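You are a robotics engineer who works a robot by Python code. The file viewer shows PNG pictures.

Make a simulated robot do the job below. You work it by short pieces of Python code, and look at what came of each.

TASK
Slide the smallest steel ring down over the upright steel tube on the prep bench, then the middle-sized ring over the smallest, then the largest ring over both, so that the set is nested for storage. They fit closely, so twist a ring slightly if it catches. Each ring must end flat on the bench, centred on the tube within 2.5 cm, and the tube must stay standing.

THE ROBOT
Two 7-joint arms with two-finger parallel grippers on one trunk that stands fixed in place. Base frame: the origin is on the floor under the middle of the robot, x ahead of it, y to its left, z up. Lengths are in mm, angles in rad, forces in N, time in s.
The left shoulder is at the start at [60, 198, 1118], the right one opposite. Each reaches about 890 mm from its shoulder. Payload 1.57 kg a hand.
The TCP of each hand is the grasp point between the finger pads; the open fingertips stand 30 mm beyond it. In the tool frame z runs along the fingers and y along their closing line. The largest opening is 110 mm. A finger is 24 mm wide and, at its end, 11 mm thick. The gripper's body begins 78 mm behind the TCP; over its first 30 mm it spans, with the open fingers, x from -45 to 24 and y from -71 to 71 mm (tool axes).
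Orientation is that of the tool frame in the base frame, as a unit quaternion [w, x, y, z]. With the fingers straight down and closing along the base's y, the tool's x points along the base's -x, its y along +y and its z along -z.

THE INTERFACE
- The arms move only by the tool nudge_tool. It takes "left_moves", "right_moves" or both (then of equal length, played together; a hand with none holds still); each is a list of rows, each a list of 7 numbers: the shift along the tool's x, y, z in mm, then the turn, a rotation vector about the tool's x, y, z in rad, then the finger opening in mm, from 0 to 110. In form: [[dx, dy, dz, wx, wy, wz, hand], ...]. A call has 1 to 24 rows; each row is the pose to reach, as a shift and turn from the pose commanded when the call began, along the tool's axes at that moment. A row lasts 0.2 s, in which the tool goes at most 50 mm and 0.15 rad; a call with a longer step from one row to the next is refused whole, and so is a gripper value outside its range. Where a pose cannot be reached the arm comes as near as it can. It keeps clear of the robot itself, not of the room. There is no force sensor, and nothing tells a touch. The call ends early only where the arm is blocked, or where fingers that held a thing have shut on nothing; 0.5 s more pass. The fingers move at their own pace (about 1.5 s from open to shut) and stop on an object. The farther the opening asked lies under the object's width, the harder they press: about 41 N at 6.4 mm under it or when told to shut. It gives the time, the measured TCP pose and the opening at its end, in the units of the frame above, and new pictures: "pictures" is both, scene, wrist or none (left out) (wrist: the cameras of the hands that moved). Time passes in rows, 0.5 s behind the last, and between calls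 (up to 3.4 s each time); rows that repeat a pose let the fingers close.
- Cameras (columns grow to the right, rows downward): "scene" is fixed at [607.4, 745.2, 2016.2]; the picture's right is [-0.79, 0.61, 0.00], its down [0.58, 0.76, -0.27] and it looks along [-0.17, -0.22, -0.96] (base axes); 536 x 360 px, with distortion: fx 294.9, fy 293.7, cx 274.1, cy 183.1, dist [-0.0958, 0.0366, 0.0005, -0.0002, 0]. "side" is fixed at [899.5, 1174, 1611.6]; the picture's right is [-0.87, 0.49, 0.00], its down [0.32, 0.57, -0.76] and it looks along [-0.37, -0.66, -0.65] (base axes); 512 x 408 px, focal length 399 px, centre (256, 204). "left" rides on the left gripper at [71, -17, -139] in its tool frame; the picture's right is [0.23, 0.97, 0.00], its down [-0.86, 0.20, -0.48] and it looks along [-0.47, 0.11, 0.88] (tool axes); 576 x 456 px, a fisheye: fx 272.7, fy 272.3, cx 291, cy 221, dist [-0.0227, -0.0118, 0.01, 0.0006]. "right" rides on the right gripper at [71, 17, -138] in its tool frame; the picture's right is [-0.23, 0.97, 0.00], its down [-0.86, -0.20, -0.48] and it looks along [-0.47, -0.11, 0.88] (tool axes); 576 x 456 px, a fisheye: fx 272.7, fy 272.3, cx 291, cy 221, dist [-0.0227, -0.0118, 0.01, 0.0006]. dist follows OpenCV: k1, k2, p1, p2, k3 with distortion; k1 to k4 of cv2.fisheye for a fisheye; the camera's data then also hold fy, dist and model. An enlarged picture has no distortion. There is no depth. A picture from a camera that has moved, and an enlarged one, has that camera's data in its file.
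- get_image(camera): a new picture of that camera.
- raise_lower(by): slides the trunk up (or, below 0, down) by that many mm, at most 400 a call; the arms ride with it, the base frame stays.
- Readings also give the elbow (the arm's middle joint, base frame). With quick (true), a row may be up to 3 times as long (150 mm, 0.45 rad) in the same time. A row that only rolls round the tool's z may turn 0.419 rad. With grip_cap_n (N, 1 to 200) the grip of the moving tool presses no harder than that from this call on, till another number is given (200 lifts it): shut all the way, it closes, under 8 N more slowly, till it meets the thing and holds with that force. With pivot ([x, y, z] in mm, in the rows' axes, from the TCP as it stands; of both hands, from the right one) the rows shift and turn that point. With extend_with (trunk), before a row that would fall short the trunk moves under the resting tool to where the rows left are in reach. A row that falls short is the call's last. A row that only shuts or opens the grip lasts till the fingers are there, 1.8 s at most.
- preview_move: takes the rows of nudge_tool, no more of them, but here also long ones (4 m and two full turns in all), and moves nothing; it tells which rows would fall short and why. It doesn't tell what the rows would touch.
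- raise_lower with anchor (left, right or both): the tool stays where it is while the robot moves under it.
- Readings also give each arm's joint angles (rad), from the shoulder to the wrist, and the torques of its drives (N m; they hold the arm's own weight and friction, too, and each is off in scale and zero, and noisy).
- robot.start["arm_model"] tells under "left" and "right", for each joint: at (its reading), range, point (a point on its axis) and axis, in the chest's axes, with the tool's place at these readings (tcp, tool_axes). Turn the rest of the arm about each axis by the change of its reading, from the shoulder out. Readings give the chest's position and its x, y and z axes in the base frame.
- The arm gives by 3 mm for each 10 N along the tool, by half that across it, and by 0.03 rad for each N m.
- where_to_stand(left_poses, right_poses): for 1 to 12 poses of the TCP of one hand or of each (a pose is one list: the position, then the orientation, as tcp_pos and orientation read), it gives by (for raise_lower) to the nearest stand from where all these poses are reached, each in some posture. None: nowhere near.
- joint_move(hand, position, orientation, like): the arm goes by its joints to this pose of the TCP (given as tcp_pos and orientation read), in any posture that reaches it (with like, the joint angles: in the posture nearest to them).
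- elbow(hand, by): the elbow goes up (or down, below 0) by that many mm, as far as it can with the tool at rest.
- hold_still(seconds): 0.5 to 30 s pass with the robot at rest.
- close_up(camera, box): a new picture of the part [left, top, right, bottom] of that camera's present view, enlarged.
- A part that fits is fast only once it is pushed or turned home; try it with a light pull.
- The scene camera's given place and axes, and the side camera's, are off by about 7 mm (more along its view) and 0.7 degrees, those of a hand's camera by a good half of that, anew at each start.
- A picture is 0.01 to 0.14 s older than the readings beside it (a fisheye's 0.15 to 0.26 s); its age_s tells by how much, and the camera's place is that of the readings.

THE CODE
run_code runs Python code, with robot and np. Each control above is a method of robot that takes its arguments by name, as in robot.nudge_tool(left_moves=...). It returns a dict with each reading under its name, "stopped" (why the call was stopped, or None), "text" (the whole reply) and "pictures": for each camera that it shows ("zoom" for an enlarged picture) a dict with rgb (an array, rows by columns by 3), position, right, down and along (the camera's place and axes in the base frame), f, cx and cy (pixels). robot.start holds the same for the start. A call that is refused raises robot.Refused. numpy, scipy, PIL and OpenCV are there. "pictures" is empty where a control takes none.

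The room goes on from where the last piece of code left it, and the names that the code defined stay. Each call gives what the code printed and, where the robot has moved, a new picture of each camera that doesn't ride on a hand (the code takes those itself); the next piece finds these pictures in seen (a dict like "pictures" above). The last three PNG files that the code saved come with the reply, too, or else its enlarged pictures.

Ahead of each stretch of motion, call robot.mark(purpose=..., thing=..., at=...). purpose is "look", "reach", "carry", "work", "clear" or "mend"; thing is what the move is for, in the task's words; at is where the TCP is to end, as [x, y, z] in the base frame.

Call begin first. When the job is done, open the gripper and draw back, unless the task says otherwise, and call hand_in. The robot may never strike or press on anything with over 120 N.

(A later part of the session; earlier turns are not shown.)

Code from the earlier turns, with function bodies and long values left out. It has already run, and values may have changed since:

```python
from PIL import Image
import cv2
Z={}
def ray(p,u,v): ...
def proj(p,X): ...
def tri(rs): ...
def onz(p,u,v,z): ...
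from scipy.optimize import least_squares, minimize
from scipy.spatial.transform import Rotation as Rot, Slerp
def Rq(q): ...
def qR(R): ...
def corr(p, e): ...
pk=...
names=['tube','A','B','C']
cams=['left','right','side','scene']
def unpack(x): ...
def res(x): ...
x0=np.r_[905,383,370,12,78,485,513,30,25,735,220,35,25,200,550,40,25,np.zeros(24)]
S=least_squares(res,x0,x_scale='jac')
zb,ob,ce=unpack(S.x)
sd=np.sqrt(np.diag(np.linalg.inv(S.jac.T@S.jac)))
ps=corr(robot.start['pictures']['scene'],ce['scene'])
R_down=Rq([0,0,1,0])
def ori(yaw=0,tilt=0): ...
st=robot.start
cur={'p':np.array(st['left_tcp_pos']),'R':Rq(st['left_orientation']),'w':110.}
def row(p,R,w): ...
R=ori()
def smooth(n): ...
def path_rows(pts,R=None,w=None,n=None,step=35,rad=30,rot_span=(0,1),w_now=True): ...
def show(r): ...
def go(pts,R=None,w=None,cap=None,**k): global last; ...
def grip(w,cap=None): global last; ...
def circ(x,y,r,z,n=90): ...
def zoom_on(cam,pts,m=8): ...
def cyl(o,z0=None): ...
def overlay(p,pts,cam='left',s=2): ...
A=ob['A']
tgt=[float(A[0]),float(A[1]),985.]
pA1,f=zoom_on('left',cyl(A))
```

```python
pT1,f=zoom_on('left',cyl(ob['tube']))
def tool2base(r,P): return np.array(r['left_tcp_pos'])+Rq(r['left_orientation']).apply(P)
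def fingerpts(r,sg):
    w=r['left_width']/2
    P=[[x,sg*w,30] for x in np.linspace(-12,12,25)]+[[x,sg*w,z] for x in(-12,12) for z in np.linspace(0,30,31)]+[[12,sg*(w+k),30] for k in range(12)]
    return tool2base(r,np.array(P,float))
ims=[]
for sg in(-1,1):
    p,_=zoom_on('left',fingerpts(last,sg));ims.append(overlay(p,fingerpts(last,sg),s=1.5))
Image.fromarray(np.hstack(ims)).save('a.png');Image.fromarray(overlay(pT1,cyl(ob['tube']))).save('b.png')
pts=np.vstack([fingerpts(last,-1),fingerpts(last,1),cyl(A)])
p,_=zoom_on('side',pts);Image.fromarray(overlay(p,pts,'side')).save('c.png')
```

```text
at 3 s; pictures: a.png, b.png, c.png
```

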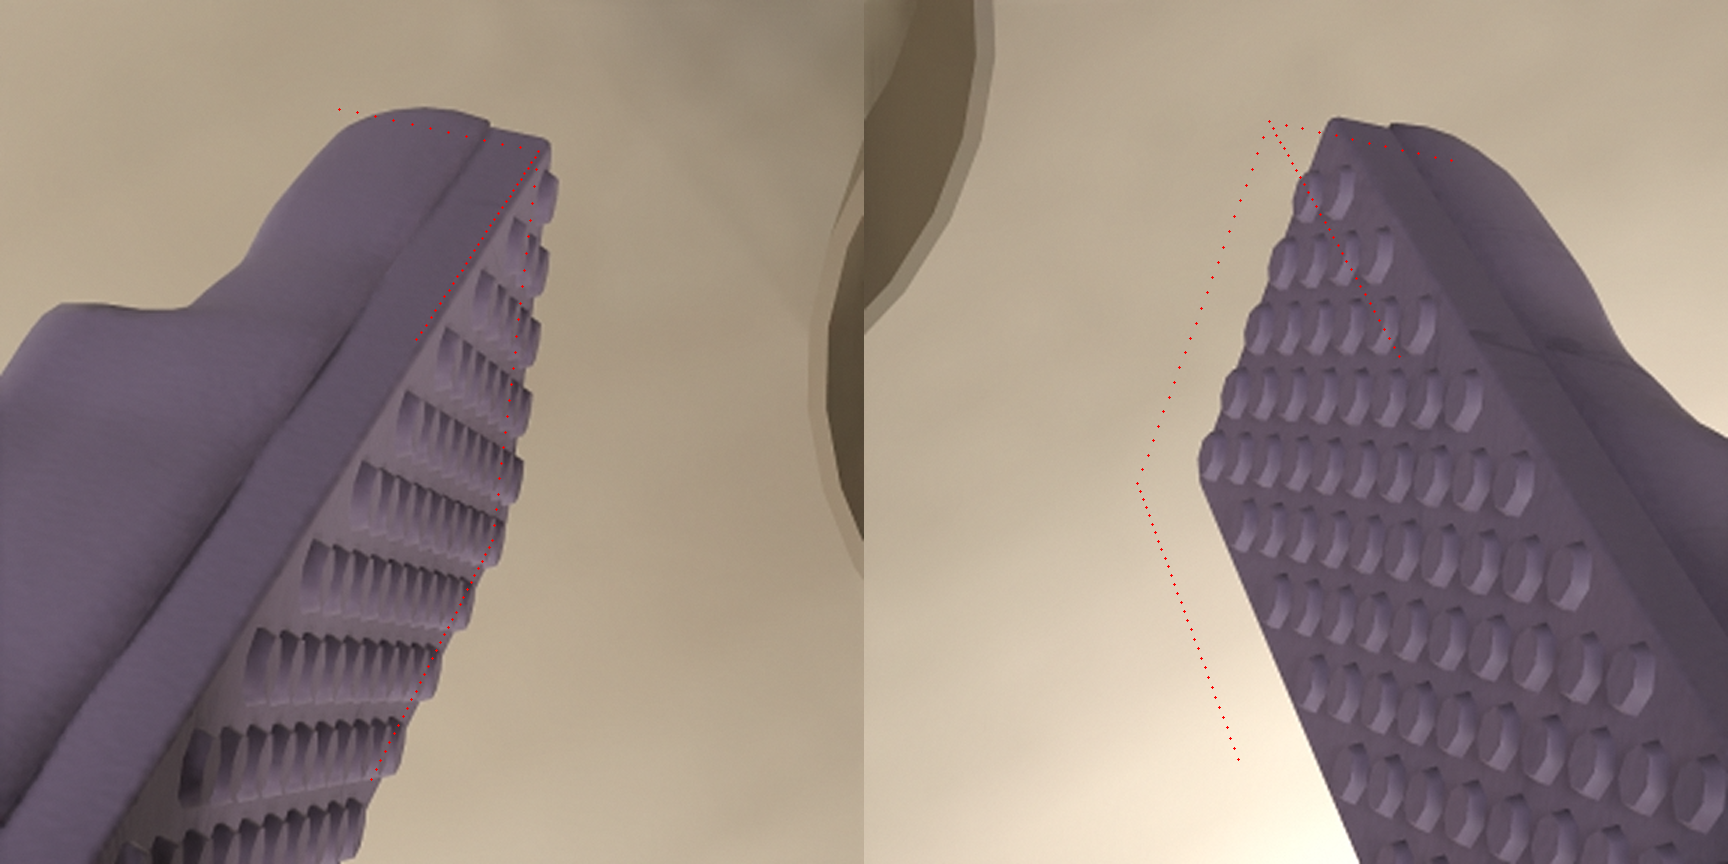

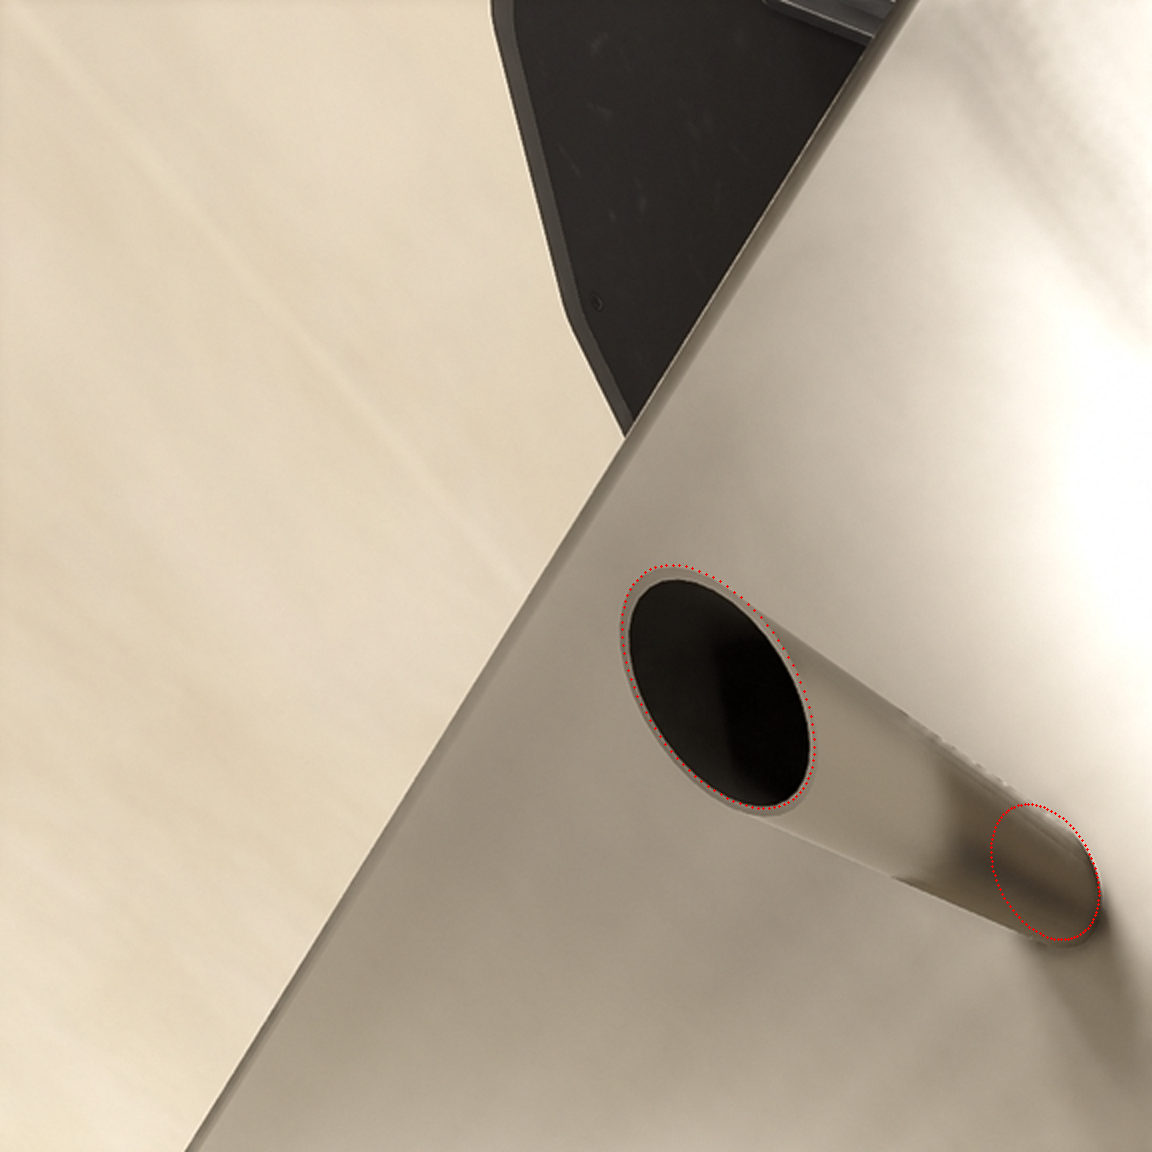

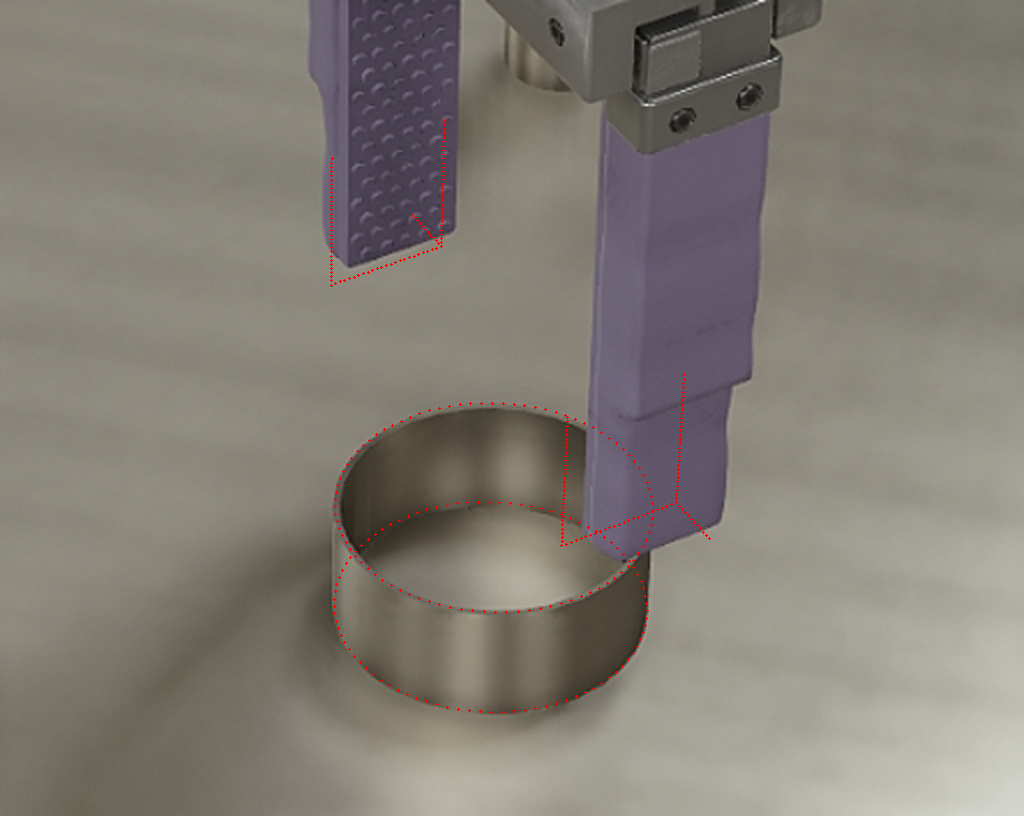

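```python
pS1=p
pF=[zoom_on('left',fingerpts(last,sg))[0] for sg in(-1,1)]
r1=last
h=lambda L,s=2:[(u/s,v/s) for u,v in L]
OBS=[(c,Z[c,n],n,d,0 if c=='left' else None) for (c,n),d in pk.items()]
OBS.append(('left',pA1,'A',{'T':h([(584,234),(1046,692),(596,1100),(134,700),(245,380),(929,372),(960,922),(229,929)]),'Bo':h([(583,149),(413,186),(752,182),(276,280),(886,273)])},1))
OBS.append(('left',pT1,'tube',{'T':h([(620,635),(672,567),(816,745),(768,815)]),'Bo':h([(1063,947),(1100,900)])},1))
FO=[('left',pF[0],r1,1,(1,-1),(550/1.5,140/1.5)),('left',pF[0],r1,1,(-1,-1),(490/1.5,535/1.5)),('left',pF[1],r1,1,(1,1),((1331-864)/1.5,116/1.5)),('left',pF[1],r1,1,(-1,1),((1198-864)/1.5,477/1.5)),
('side',pS1,r1,1,(-1,-1),(349/2,268/2)),('side',pS1,r1,1,(1,-1),(456/2,231/2)),('side',pS1,r1,1,(-1,1),(585/2,529/2))]
FO.pop(1)
NV=2
def res2(x):
    zb,ob,ce=unpack(x);r=[];fx=x[41:44];dv=x[44:].reshape(-1,6)
    for c,p,n,d,vi in OBS:
        p=corr(p,ce[c]);o=ob[n]
        if vi is not None:
            p=corr(p,np.r_[0,0,0,dv[vi,3:]]);p['position']=p['position']+dv[vi,:3]
        for k,z in(('T',zb+o[3]),('Bo',zb)):
            for u,v in d[k]:
                r.append((np.linalg.norm(onz(p,u,v,z)[:2]-o[:2])-o[2])/(0.25 if c=='left' else 0.5))
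    for c,p,rr,vi,(sx,sy),(u,v) in FO:
        X=tool2base(rr,[sx*(12+fx[0]),sy*(rr['left_width']/2+0.7+fx[1]),30+fx[2]])
        if c!='left': X=X+dv[vi,:3]
        p=corr(p,ce[c]);d=(X-p['position'])@p['along']
        r+=list((proj(p,X)[0]-[u,v])/p['f']*d/0.4)
    for c in cams:
        s=0.55 if c in('left','right') else 1
        r+=list(ce[c]/(s*np.array([4,4,7,.007,.007,.007])))
    r+=list(fx/0.6)+list((dv/np.array([.6,.6,.6,.002,.002,.002])).ravel())
    return np.array(r)
S2=least_squares(res2,np.r_[S.x,np.zeros(3+6*NV)],x_scale='jac');zb,ob,ce=unpack(S2.x)
sd=np.sqrt(np.diag(np.linalg.inv(S2.jac.T@S2.jac)))
print(zb,ob,ce,S2.x[41:],S2.cost,sd[:17],sep='\n')
```

```text
899.6438771021311
{'tube': array([388.447, 370.45 ,  11.785,  74.591]), 'A': array([489.747, 512.882,  29.75 ,  25.144]), 'B': array([746.156, 225.07 ,  34.51 ,  24.801]), 'C': array([202.063, 547.152,  39.768,  24.489])}
{'left': array([-1.648,  0.196,  3.36 , -0.003,  0.003,  0.009]), 'right': array([-0.002,  2.036,  4.339, -0.001, -0.004, -0.001]), 'side': array([ 0.056,  4.834,  5.511, -0.004, -0.006, -0.002]), 'scene': array([-3.395, -2.24 , -1.252,  0.003,  0.004, -0.008])}
[-0.413 -0.29  -0.171  0.11   0.175  0.544 -0.002  0.001  0.001 -0.34  -0.086 -0.438  0.001  0.     0.001]
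37.94819874826591
[0.936 0.595 0.596 0.073 0.325 0.597 0.601 0.105 0.234 1.199 1.423 0.203 0.492 0.782 0.771 0.149 0.413]
at 3 s; pictures: 046_zoom.png, 048_zoom.png
```

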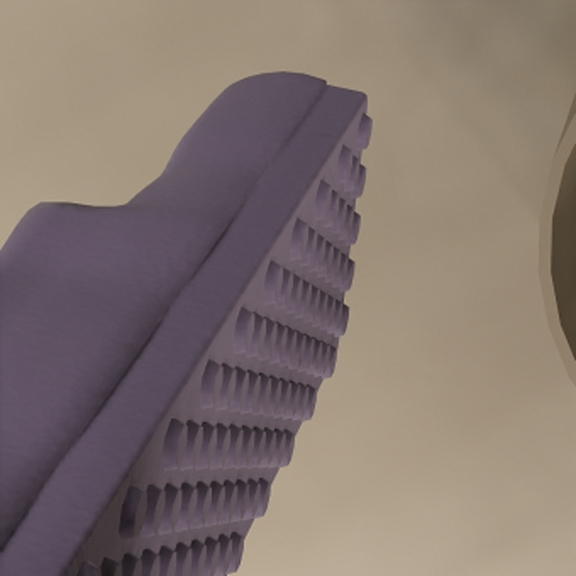

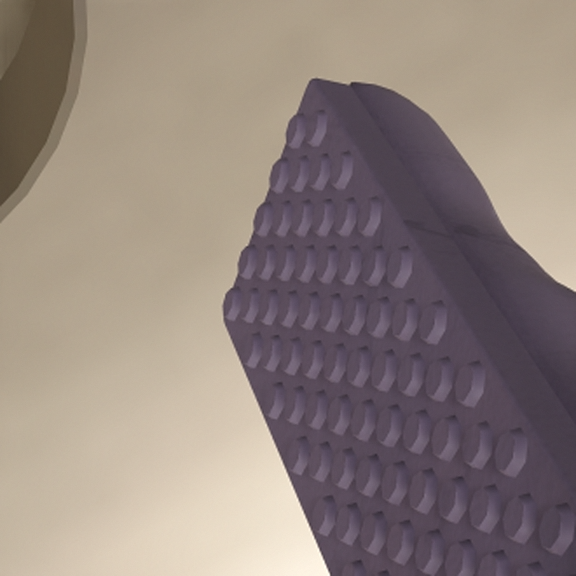

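```python
cur['p']=cur['p']-np.array([1.,1.2,1.])
A=ob['A']
robot.mark(purpose='reach',thing='smallest steel ring',at=[float(A[0]),float(A[1]),935.])
go([[A[0],A[1],965],[A[0],A[1],935]],n=5)
rA=grip(0,cap=20)
p,f=zoom_on('left',cyl(A));pA2=p
Image.fromarray(overlay(p,cyl(A))).save('a.png')
```

```text
None 4.7 [489.8, 513.4, 936.2] [-0.001, 0.0, 1.0, -0.001] 84.1 [0.831, 0.536, 0.374, 1.424, -0.557, 1.094, -0.291] [-6.01, -12.7, 3.67, -5.0, -0.01, -0.07, -0.02] [1.7, 1.4, 1118.5] cmd [489.747 512.882 935.   ]
None 6.5 [489.9, 513.8, 936.6] [-0.002, 0.0, 1.0, 0.0] 59.1 [0.829, 0.538, 0.372, 1.421, -0.557, 1.096, -0.291] [-5.97, -11.97, 3.48, -5.1, -0.06, -0.03, -0.05] [1.6, 1.3, 1118.5] cmd [489.747 512.882 935.   ]
at 7 s; pictures: scene, side, a.png
```

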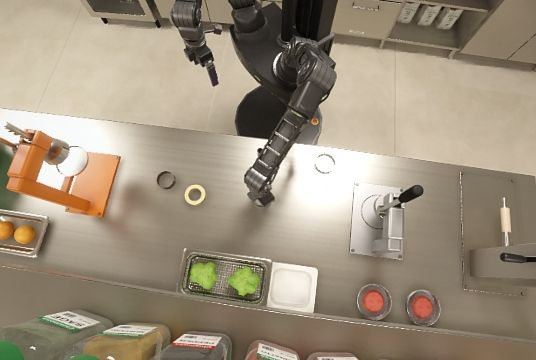

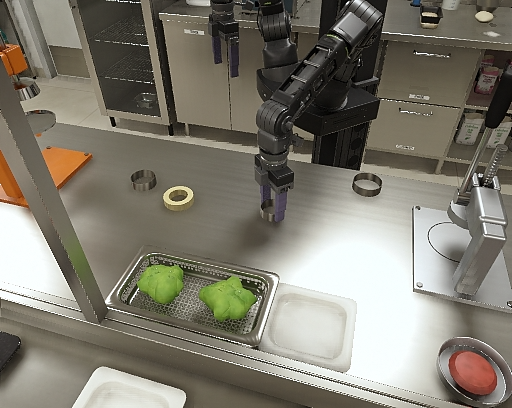

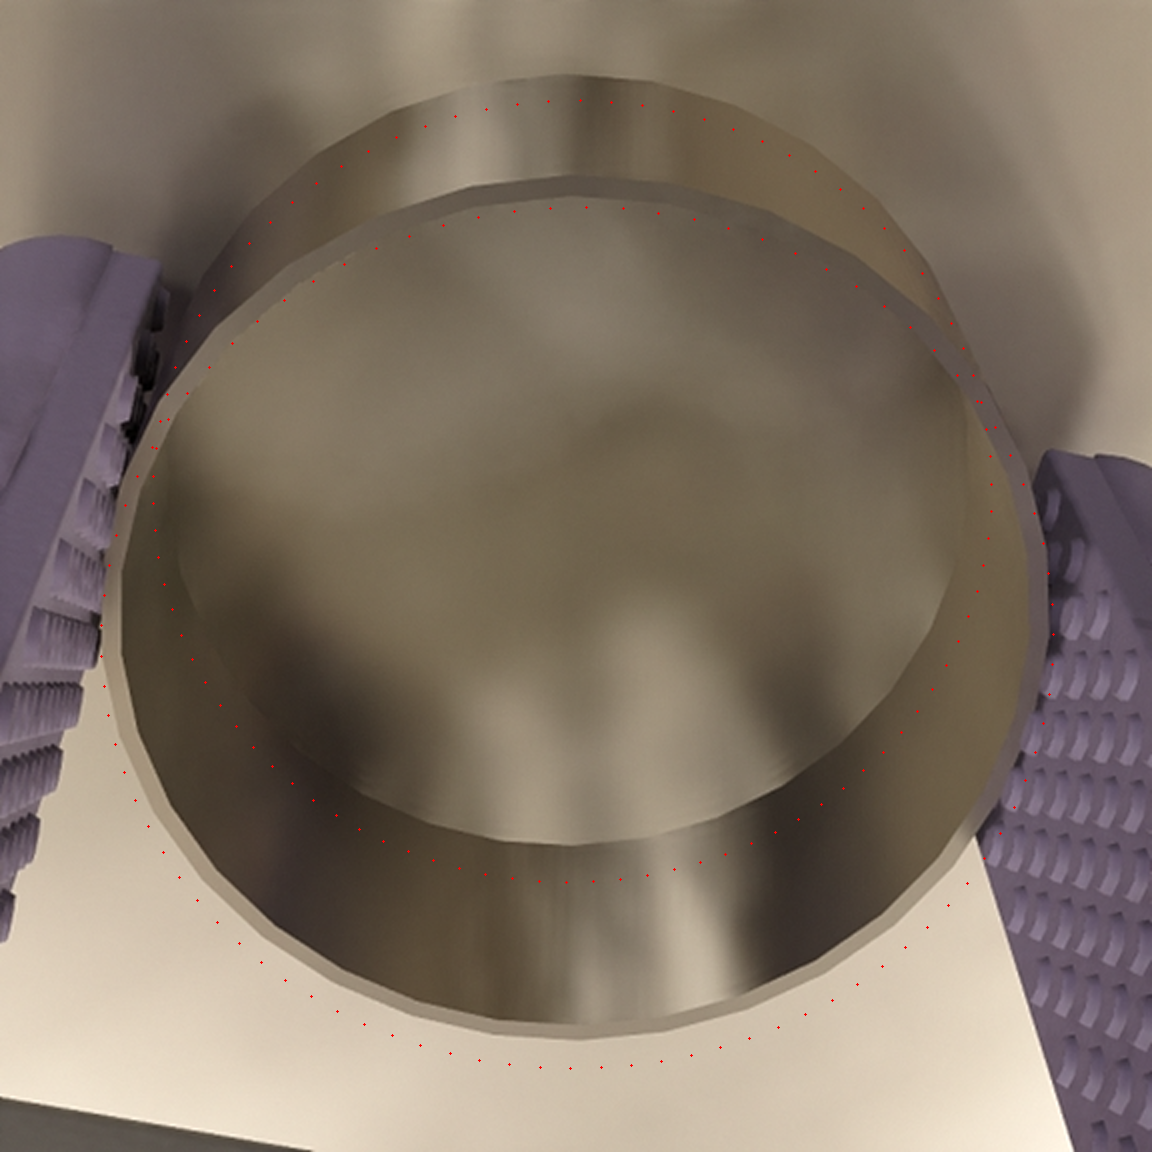

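```python
T=ob['tube']
robot.mark(purpose='carry',thing='smallest steel ring',at=[float(T[0])+1.5,float(T[1]),936.])
go([[A[0],A[1],1032],[T[0]+1.5,T[1],1028]],rad=65,step=38)
pH=np.array(last['left_tcp_pos'])
held=[pH[0]-2,pH[1],A[2],A[3]]
pts=np.vstack([cyl(held,pH[2]-36.6),cyl(T)])
p,f=zoom_on('left',pts);pA3=p;r3=last
Image.fromarray(overlay(p,pts)).save('a.png')
p,f=zoom_on('side',pts);Image.fromarray(overlay(p,pts,'side')).save('b.png')
```

```text
stopped in row 8 (left hand): the held thing left the tool; the commanded pose is now the measured one 8.7 [408.6, 396.5, 1031.4] [-0.001, 0.0, 1.0, 0.0] 29.7 [0.78, 0.04, 0.428, 1.918, -0.389, 1.094, -0.188] [-4.61, -7.49, 3.01, -5.91, -0.05, -0.05, -0.05] [1.3, 1.0, 1118.5] cmd [ 389.947  370.45  1028.   ]
time: 8.7
left_tcp_pos: [408.6, 396.5, 1031.4]
left_orientation: [-0.001, 0.0, 1.0, 0.0]
left_width: 29.7
left_joint angles: [0.78, 0.04, 0.428, 1.918, -0.389, 1.094, -0.188]
left_joint torques: [-4.61, -7.49, 3.01, -5.91, -0.05, -0.05, -0.05]
left_elbow: [102.8, 326.8, 1399.3]
right_tcp_pos: [388.7, 43.9, 1130.1]
right_orientation: [0.0, 0.0, 1.0, -0.001]
right_width: 110.1
right_joint angles: [-0.941, 0.358, -0.215, 1.691, -0.188, 1.342, 0.794]
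right_joint torques: [-3.44, -10.41, 1.53, -8.15, 0.19, -0.03, -0.11]
right_elbow: [149.9, -189.6, 1416.8]
left joints allow a turn about the tool's z of: [2.793, -3.142]
trunk travel left (down, up): [-567.0, 23.0]
chest position: [1.3, 1.0, 1118.5]
chest axes: [[1.0, 0.0, -0.0012], [0.0, 1.0, -0.001], [0.0012, 0.001, 1.0]]
stopped in row 8 (left hand): the held thing left the tool; the commanded pose is now the measured one
at 10 s; pictures: scene, side, a.png, b.png
```

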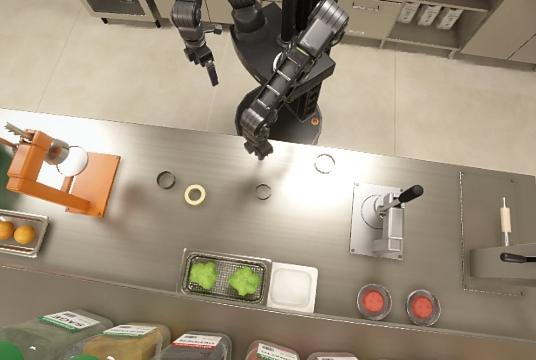

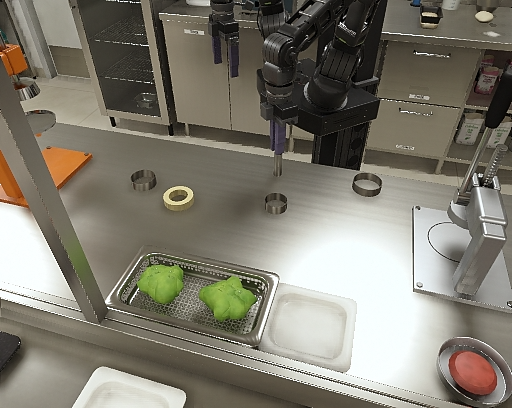

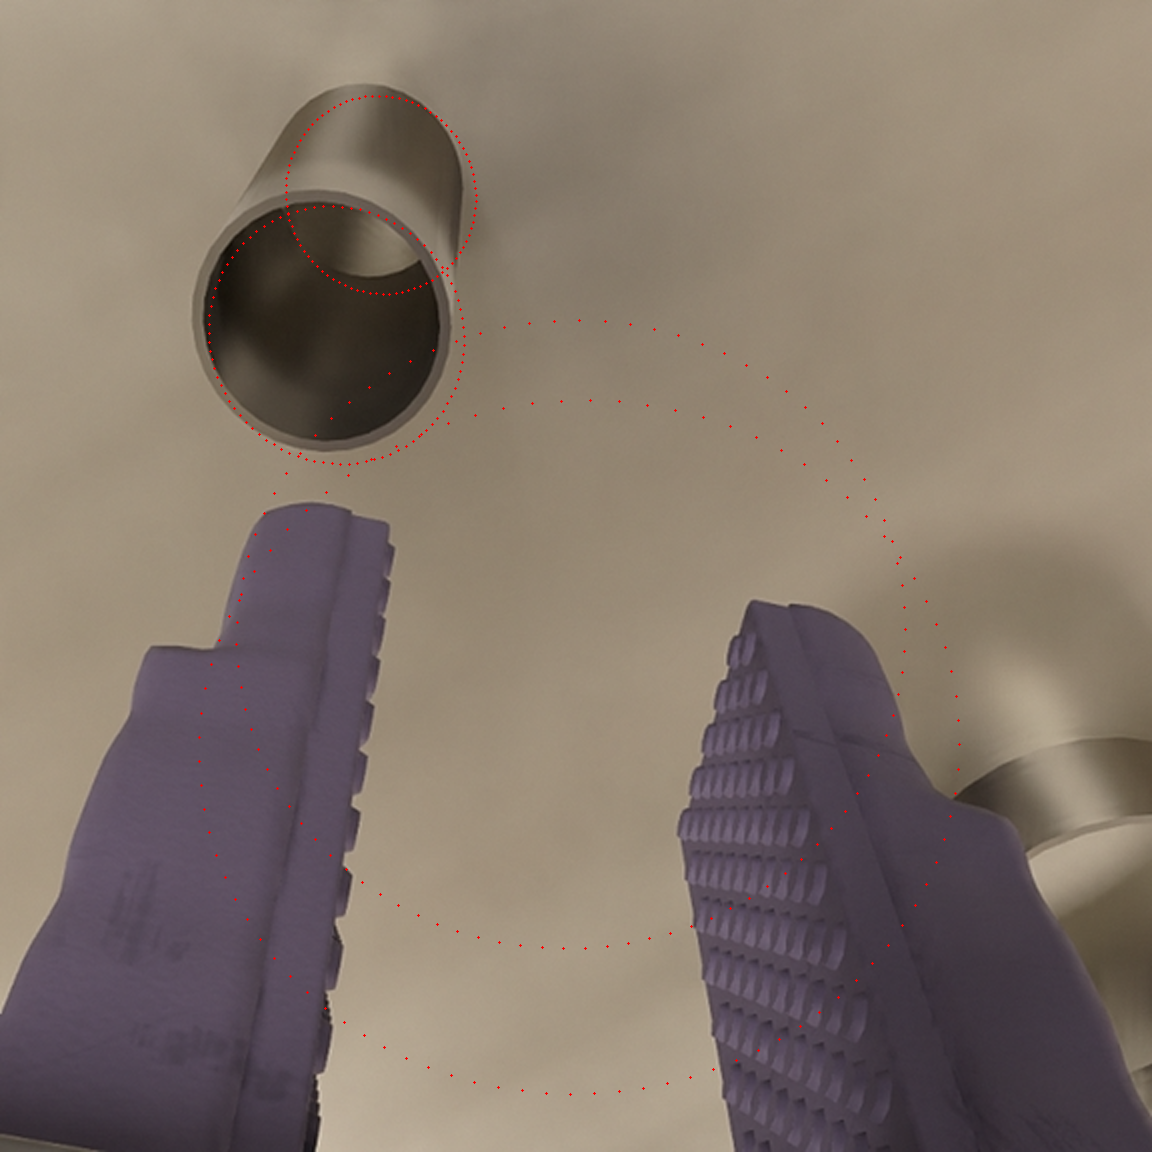

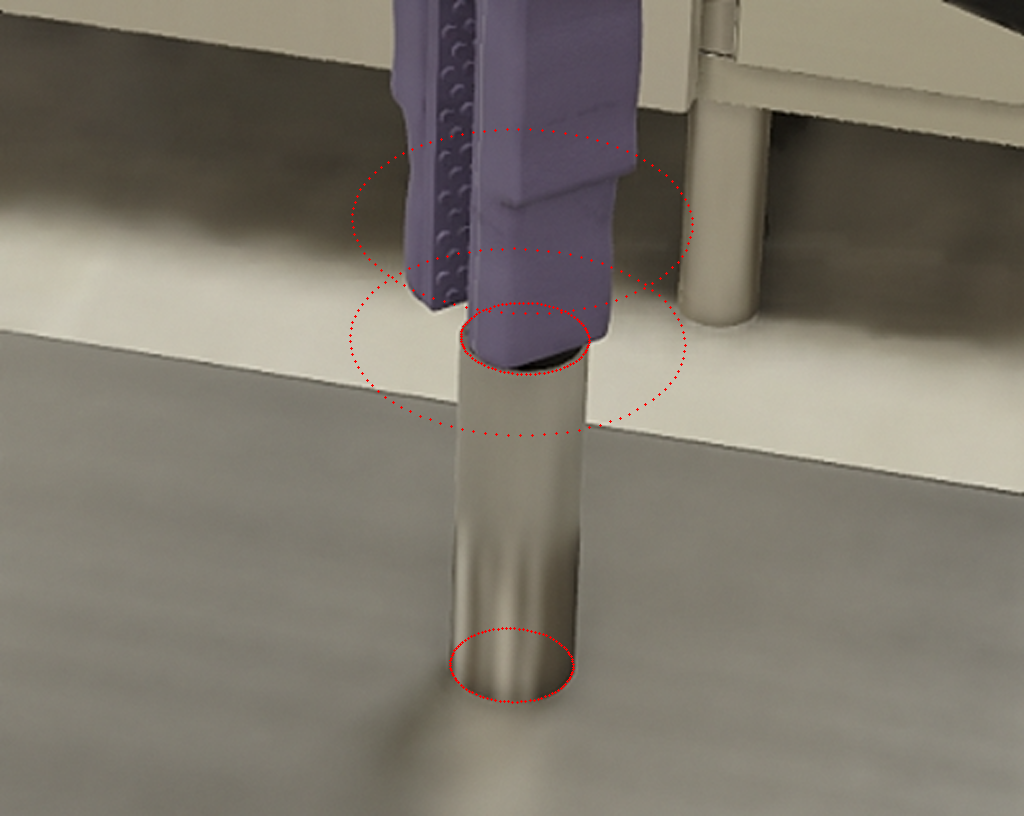

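```python
cur.update(p=np.array(last['left_tcp_pos']),R=Rq(last['left_orientation']),w=last['left_width'])
g=onz(corr(seen['side'],ce['side']),275.5,199.5,zb+25);print(g)
A2=np.array([g[0],g[1],A[2],A[3]])
p,f=zoom_on('left',cyl(A2));pA4=p
Image.fromarray(overlay(p,cyl(A2))).save('a.png')
p,f=zoom_on('side',cyl(A2));sA4=p;im1=overlay(p,cyl(A2),'side')
p,f=zoom_on('scene',cyl(A2));cA4=p;im2=overlay(p,cyl(A2),'scene')
Image.fromarray(im1).save('b.png');Image.fromarray(im2).save('c.png')
# ring pose in the tool frame at the former grip
def fit_ring(p,d,r,hh,x0,cam='left',tilt=True):
    pc=corr(p,ce[cam])
    def rs(x):
        n=Rot.from_rotvec([x[3],x[4],0]).apply([0,0,1]);out=[]
        for k,(dz,rr) in {'T':(hh,r),'Bo':(0,r),'Ti':(hh,r-1.25),'Bi':(0,r-1.25)}.items():
            c=x[:3]+n*dz
            for u,v in d.get(k,[]):
                o,dd=ray(pc,u,v);X=o+dd*((c-o)@n)/(dd@n);out.append(np.linalg.norm(X-c)-rr)
        return np.r_[out,x[3:]*(0.3 if tilt else 1000)]
    s=least_squares(rs,np.r_[x0,0,0],x_scale='jac');return s.x,np.abs(s.fun).max()
dA2={'T':h([(576,175),(1049,640),(580,1040),(101,640),(213,329),(937,315),(895,925),(262,928)]),'Bo':h([(568,73),(396,111),(738,104),(877,194),(315,156)]),'Bi':h([(575,846),(782,785),(423,815)])}
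x,e=fit_ring(pA2,dA2,29.75,25,[489,513,900]);print(x,e,Rq(rA['left_orientation']).inv().apply(x[:3]-rA['left_tcp_pos']))
print(rA['text'])
```

```text
[468.839 492.156 924.644]
[488.247 512.562 898.43    0.001  -0.004] 0.22889553547942398 [ 1.5   -1.238 38.176]
time: 6.5
left_tcp_pos: [489.9, 513.8, 936.6]
left_orientation: [-0.002, 0.0, 1.0, 0.0]
left_width: 59.1
left_joint angles: [0.829, 0.538, 0.372, 1.421, -0.557, 1.096, -0.291]
left_joint torques: [-5.97, -11.97, 3.48, -5.1, -0.06, -0.03, -0.05]
left_elbow: [197.6, 405.0, 1306.3]
right_tcp_pos: [388.5, 43.8, 1130.2]
right_orientation: [0.0, 0.0, 1.0, -0.001]
right_width: 110.1
right_joint angles: [-0.941, 0.356, -0.215, 1.693, -0.188, 1.34, 0.796]
right_joint torques: [-3.39, -10.08, 1.63, -8.25, 0.23, -0.02, -0.12]
right_elbow: [149.8, -191.3, 1414.8]
left joints allow a turn about the tool's z of: [2.967, -4.189]
trunk travel left (down, up): [-566.0, 24.0]
chest position: [1.6, 1.3, 1118.5]
chest axes: [[1.0, 0.0, -0.0015], [0.0, 1.0, -0.0013], [0.0015, 0.0013, 1.0]]
at 10 s; pictures: a.png, b.png, c.png
```

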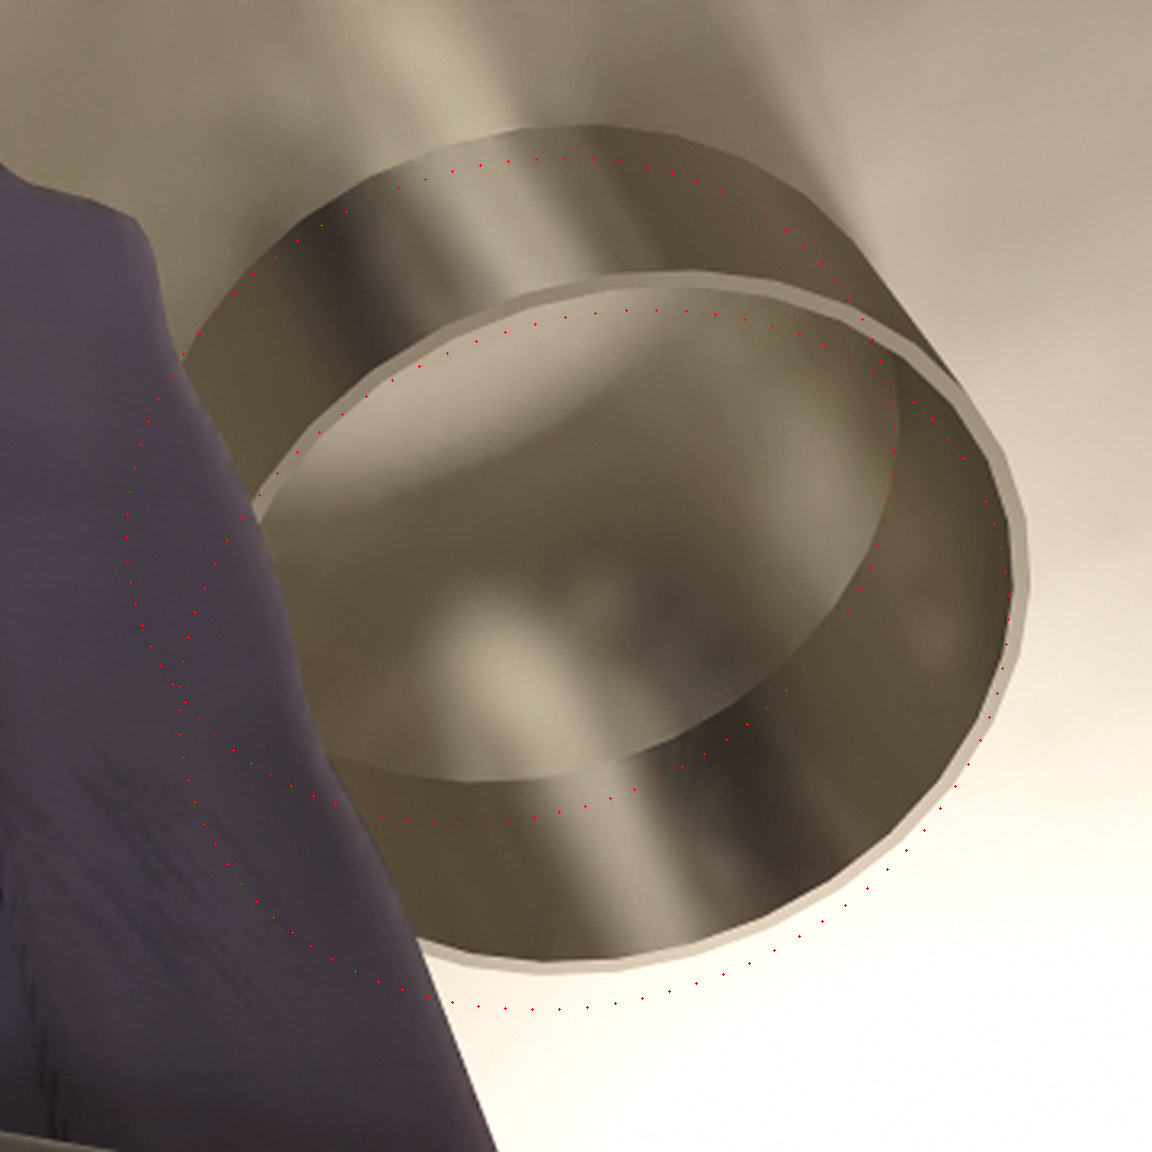

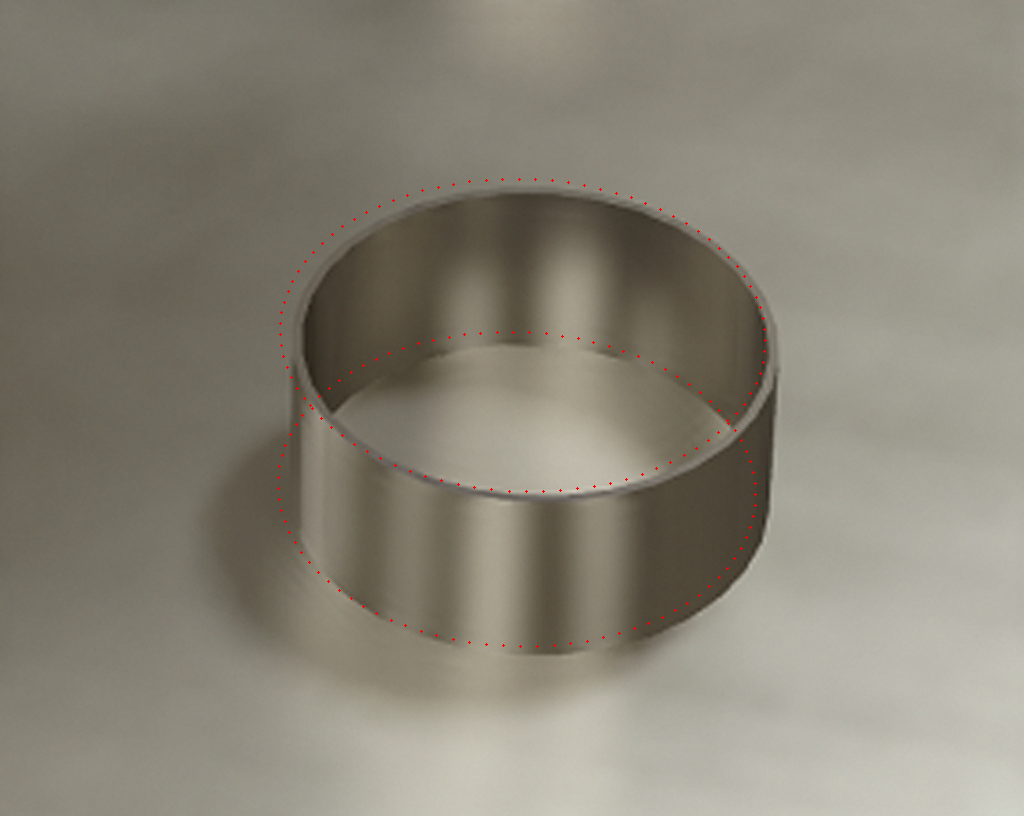

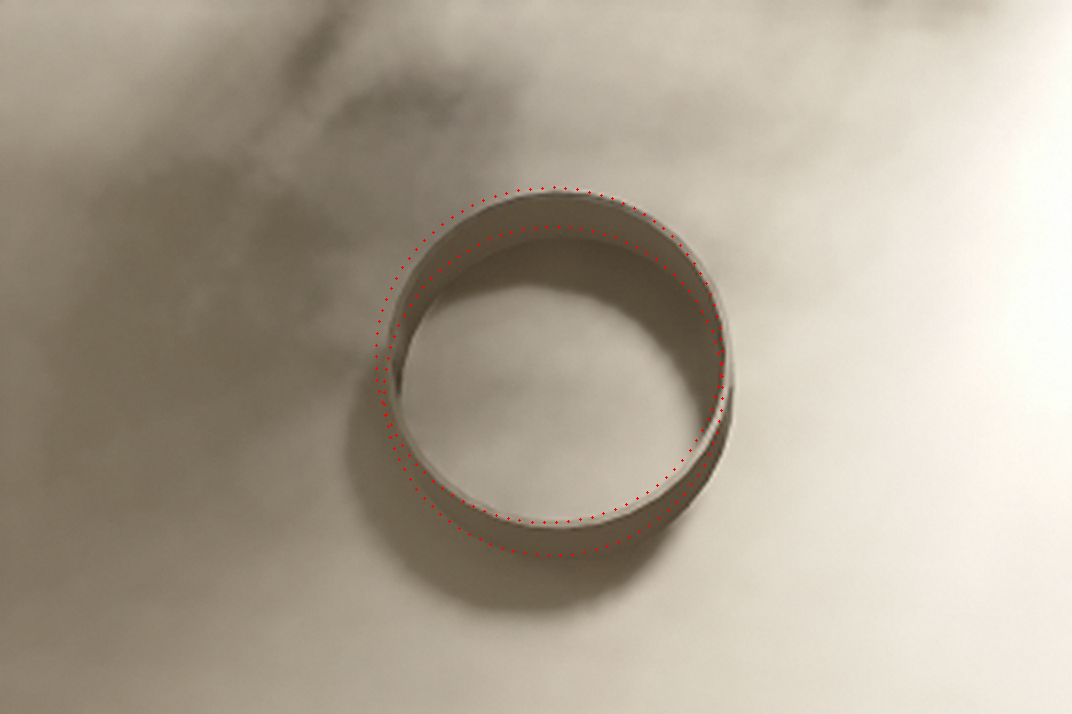

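```python
dA4={'T':h([(693,269),(1030,584),(545,973),(368,367),(917,345),(949,792),(771,930)]),'Bo':h([(598,124),(301,218),(805,193),(441,143)])}
xA,e=fit_ring(pA4,dA4,29.75,25,[468,492,900],tilt=False);print(xA,e)
xs,e=fit_ring(sA4,{'T':h([(293,340),(535,186),(778,350),(540,501)]),'Bo':h([(535,655)])},29.75,25,[468,492,900],cam='side',tilt=False);print(xs,e)
dT3={'T':h([(192,315),(320,190),(452,325),(325,452)]),'Bo':h([(365,85),(462,185)])}
print(fit_ring(pA3,dT3,11.8,74.6,[388,370,900],tilt=False))
gx,gy=466.8,493.2
robot.mark(purpose='mend',thing='smallest steel ring',at=[gx,gy,933.])
go([[gx,gy,1000],[gx,gy,933]],R=ori(),w=80,rad=40,n=12)
A2[:2]=gx,gy
p,f=zoom_on('left',cyl(A2),m=22);pA5=p;r5=last
pts=np.vstack([cyl(A2),fingerpts(last,1),fingerpts(last,-1)])
Image.fromarray(overlay(p,pts)).save('a.png')
p,f=zoom_on('side',pts);Image.fromarray(overlay(p,pts,'side')).save('b.png')
```

```text
[465.732 492.74  899.338   0.     -0.   ] 0.27023501920064064
[469.267 495.779 901.325  -0.      0.   ] 0.09606313709544878
(array([387.461, 368.753, 899.915,  -0.   ,  -0.   ]), np.float64(0.32245170070266305))
None 12.5 [467.1, 492.2, 933.4] [-0.002, 0.0, 1.0, 0.001] 80.5 [0.801, 0.443, 0.314, 1.583, -0.522, 1.012, -0.274] [-5.62, -11.63, 3.24, -4.93, -0.09, -0.07, -0.05] [1.6, 1.3, 1118.5] cmd [466.8 493.2 933. ]
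at 13 s; pictures: scene, side, a.png, b.png
```

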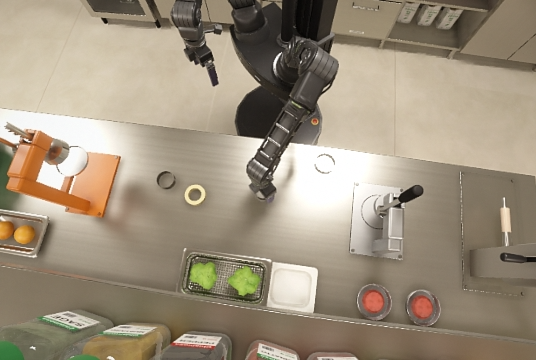

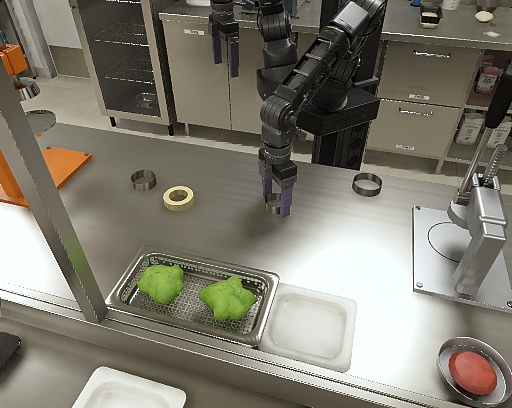

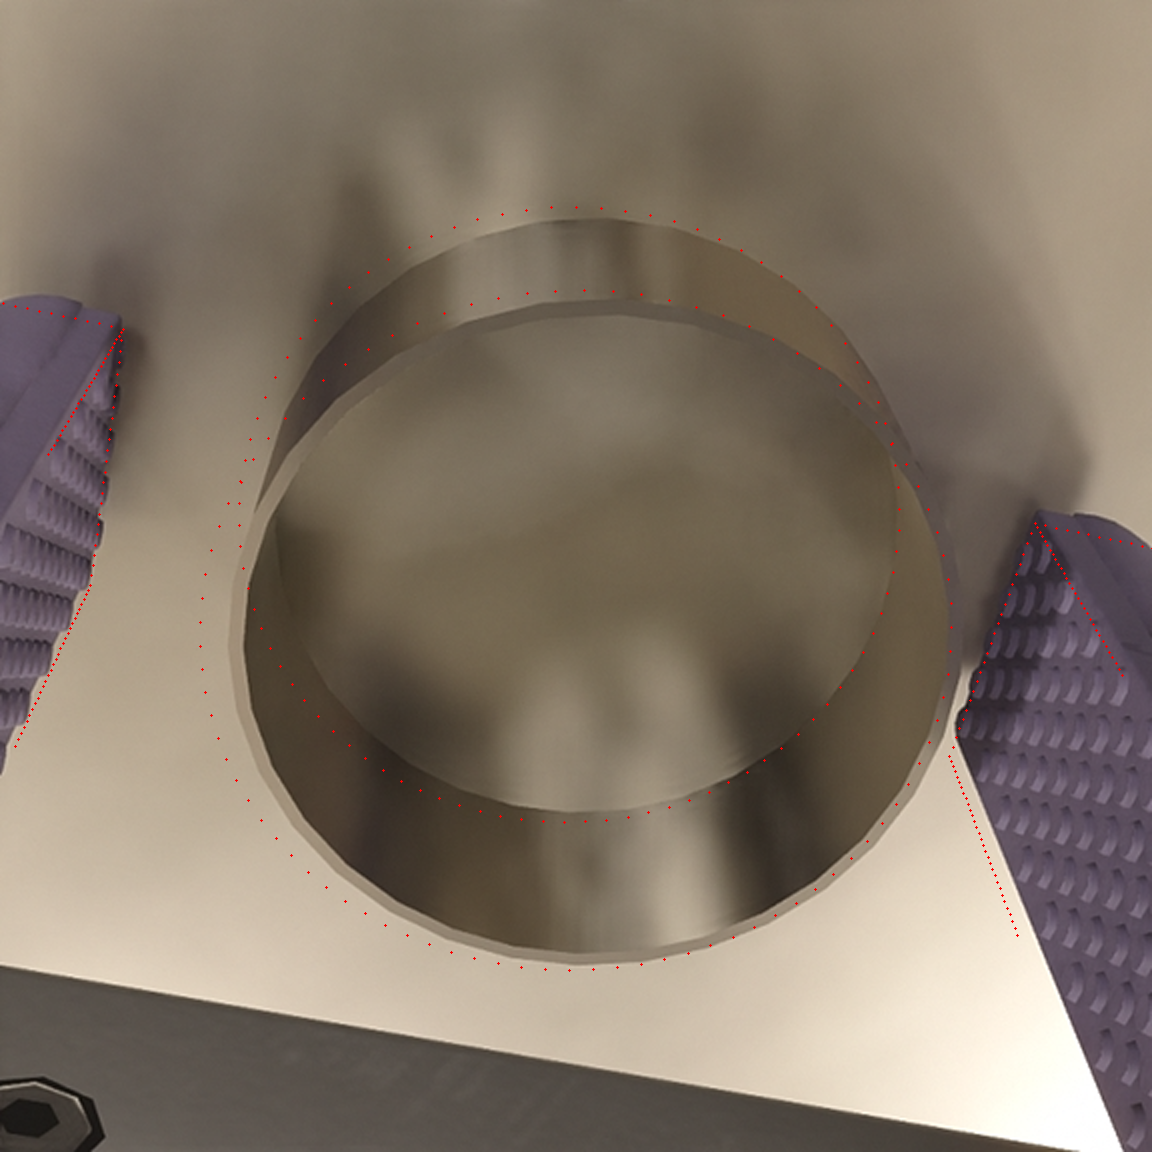

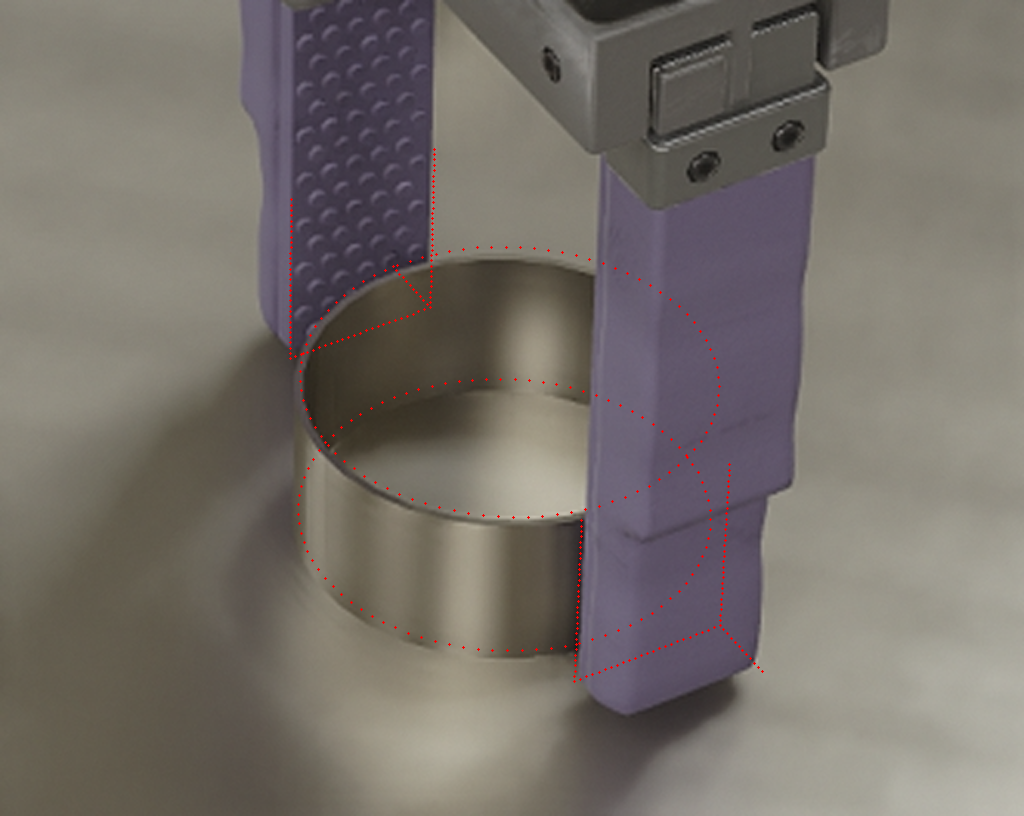

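```python
def intool(r,x): return Rq(r['left_orientation']).inv().apply(np.array(x[:3])-r['left_tcp_pos'])
dA5={'T':h([(622,298),(228,640),(583,965),(961,640),(322,410),(337,870),(866,851),(464,323)]),'Bo':h([(606,217),(316,354),(411,267),(796,286)]),'Bi':h([(585,812),(400,760),(770,758)])}
for rr in (29.6,29.75,30):
    x,e=fit_ring(pA5,dA5,rr,25,[467,493,900],tilt=False);print(x,e,intool(r5,x))
p,f=zoom_on('right',pts,m=4);Image.fromarray(overlay(p,pts,'right')).save('b.png')
```

```text
[467.556 494.956 897.823   0.     -0.   ] 0.5324317499189242 [-0.598  2.684 35.58 ]
[467.888 495.061 897.046   0.     -0.   ] 0.4913794271534613 [-0.933  2.789 36.356]
[468.441 495.238 895.751   0.     -0.   ] 0.4229090337059844 [-1.492  2.962 37.65 ]
at 13 s; pictures: b.png
```

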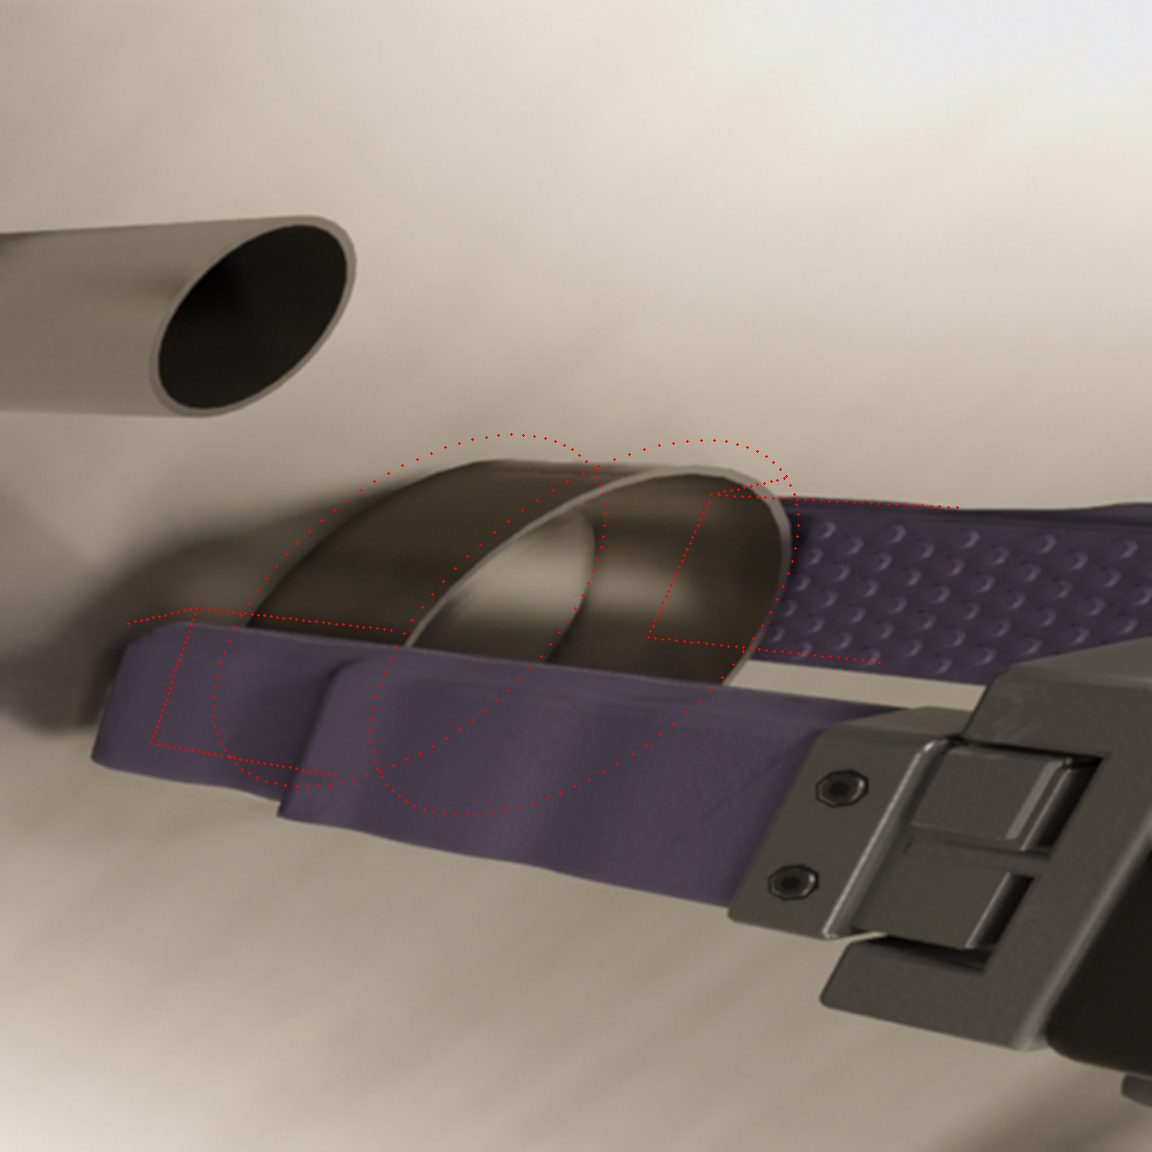

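```python
robot.mark(purpose='mend',thing='smallest steel ring',at=[467.3,495.2,950.])
g=np.array([467.3,495.2,931.2])
r=robot.nudge_tool(left_moves=[row(g,cur['R'],53)]*5,grip_cap_n=200);cur.update(p=g,w=53);last=r;show(r);r6=r
box=[225,135,360,265]
pG=robot.close_up(camera='left',box=box)['pictures']['zoom']
go([g+[0,0,19]],n=4)
pL=robot.close_up(camera='left',box=box)['pictures']['zoom']
Image.fromarray(cv2.resize(np.hstack([pG['rgb'],pL['rgb']]),None,fx=1.5,fy=1.5)).save('a.png')
p,f=zoom_on('side',pts,m=12);Image.fromarray(p['rgb']).save('b.png')
```

```text
None 14.0 [467.5, 495.5, 930.3] [0.001, 0.0, 1.0, -0.003] 56.7 [0.81, 0.449, 0.314, 1.578, -0.515, 1.007, -0.286] [-5.47, -11.25, 3.37, -4.88, 0.01, -0.08, -0.02] [1.5, 1.2, 1118.5] cmd [467.3 495.2 931.2]
None 15.2 [466.2, 494.3, 951.0] [0.001, 0.0, 1.0, -0.004] 56.7 [0.806, 0.417, 0.321, 1.566, -0.494, 1.051, -0.3] [-5.37, -11.29, 3.54, -5.81, 0.02, 0.06, -0.07] [1.6, 1.3, 1118.5] cmd [467.3 495.2 950.2]
at 15 s; pictures: scene, side, a.png, b.png
```

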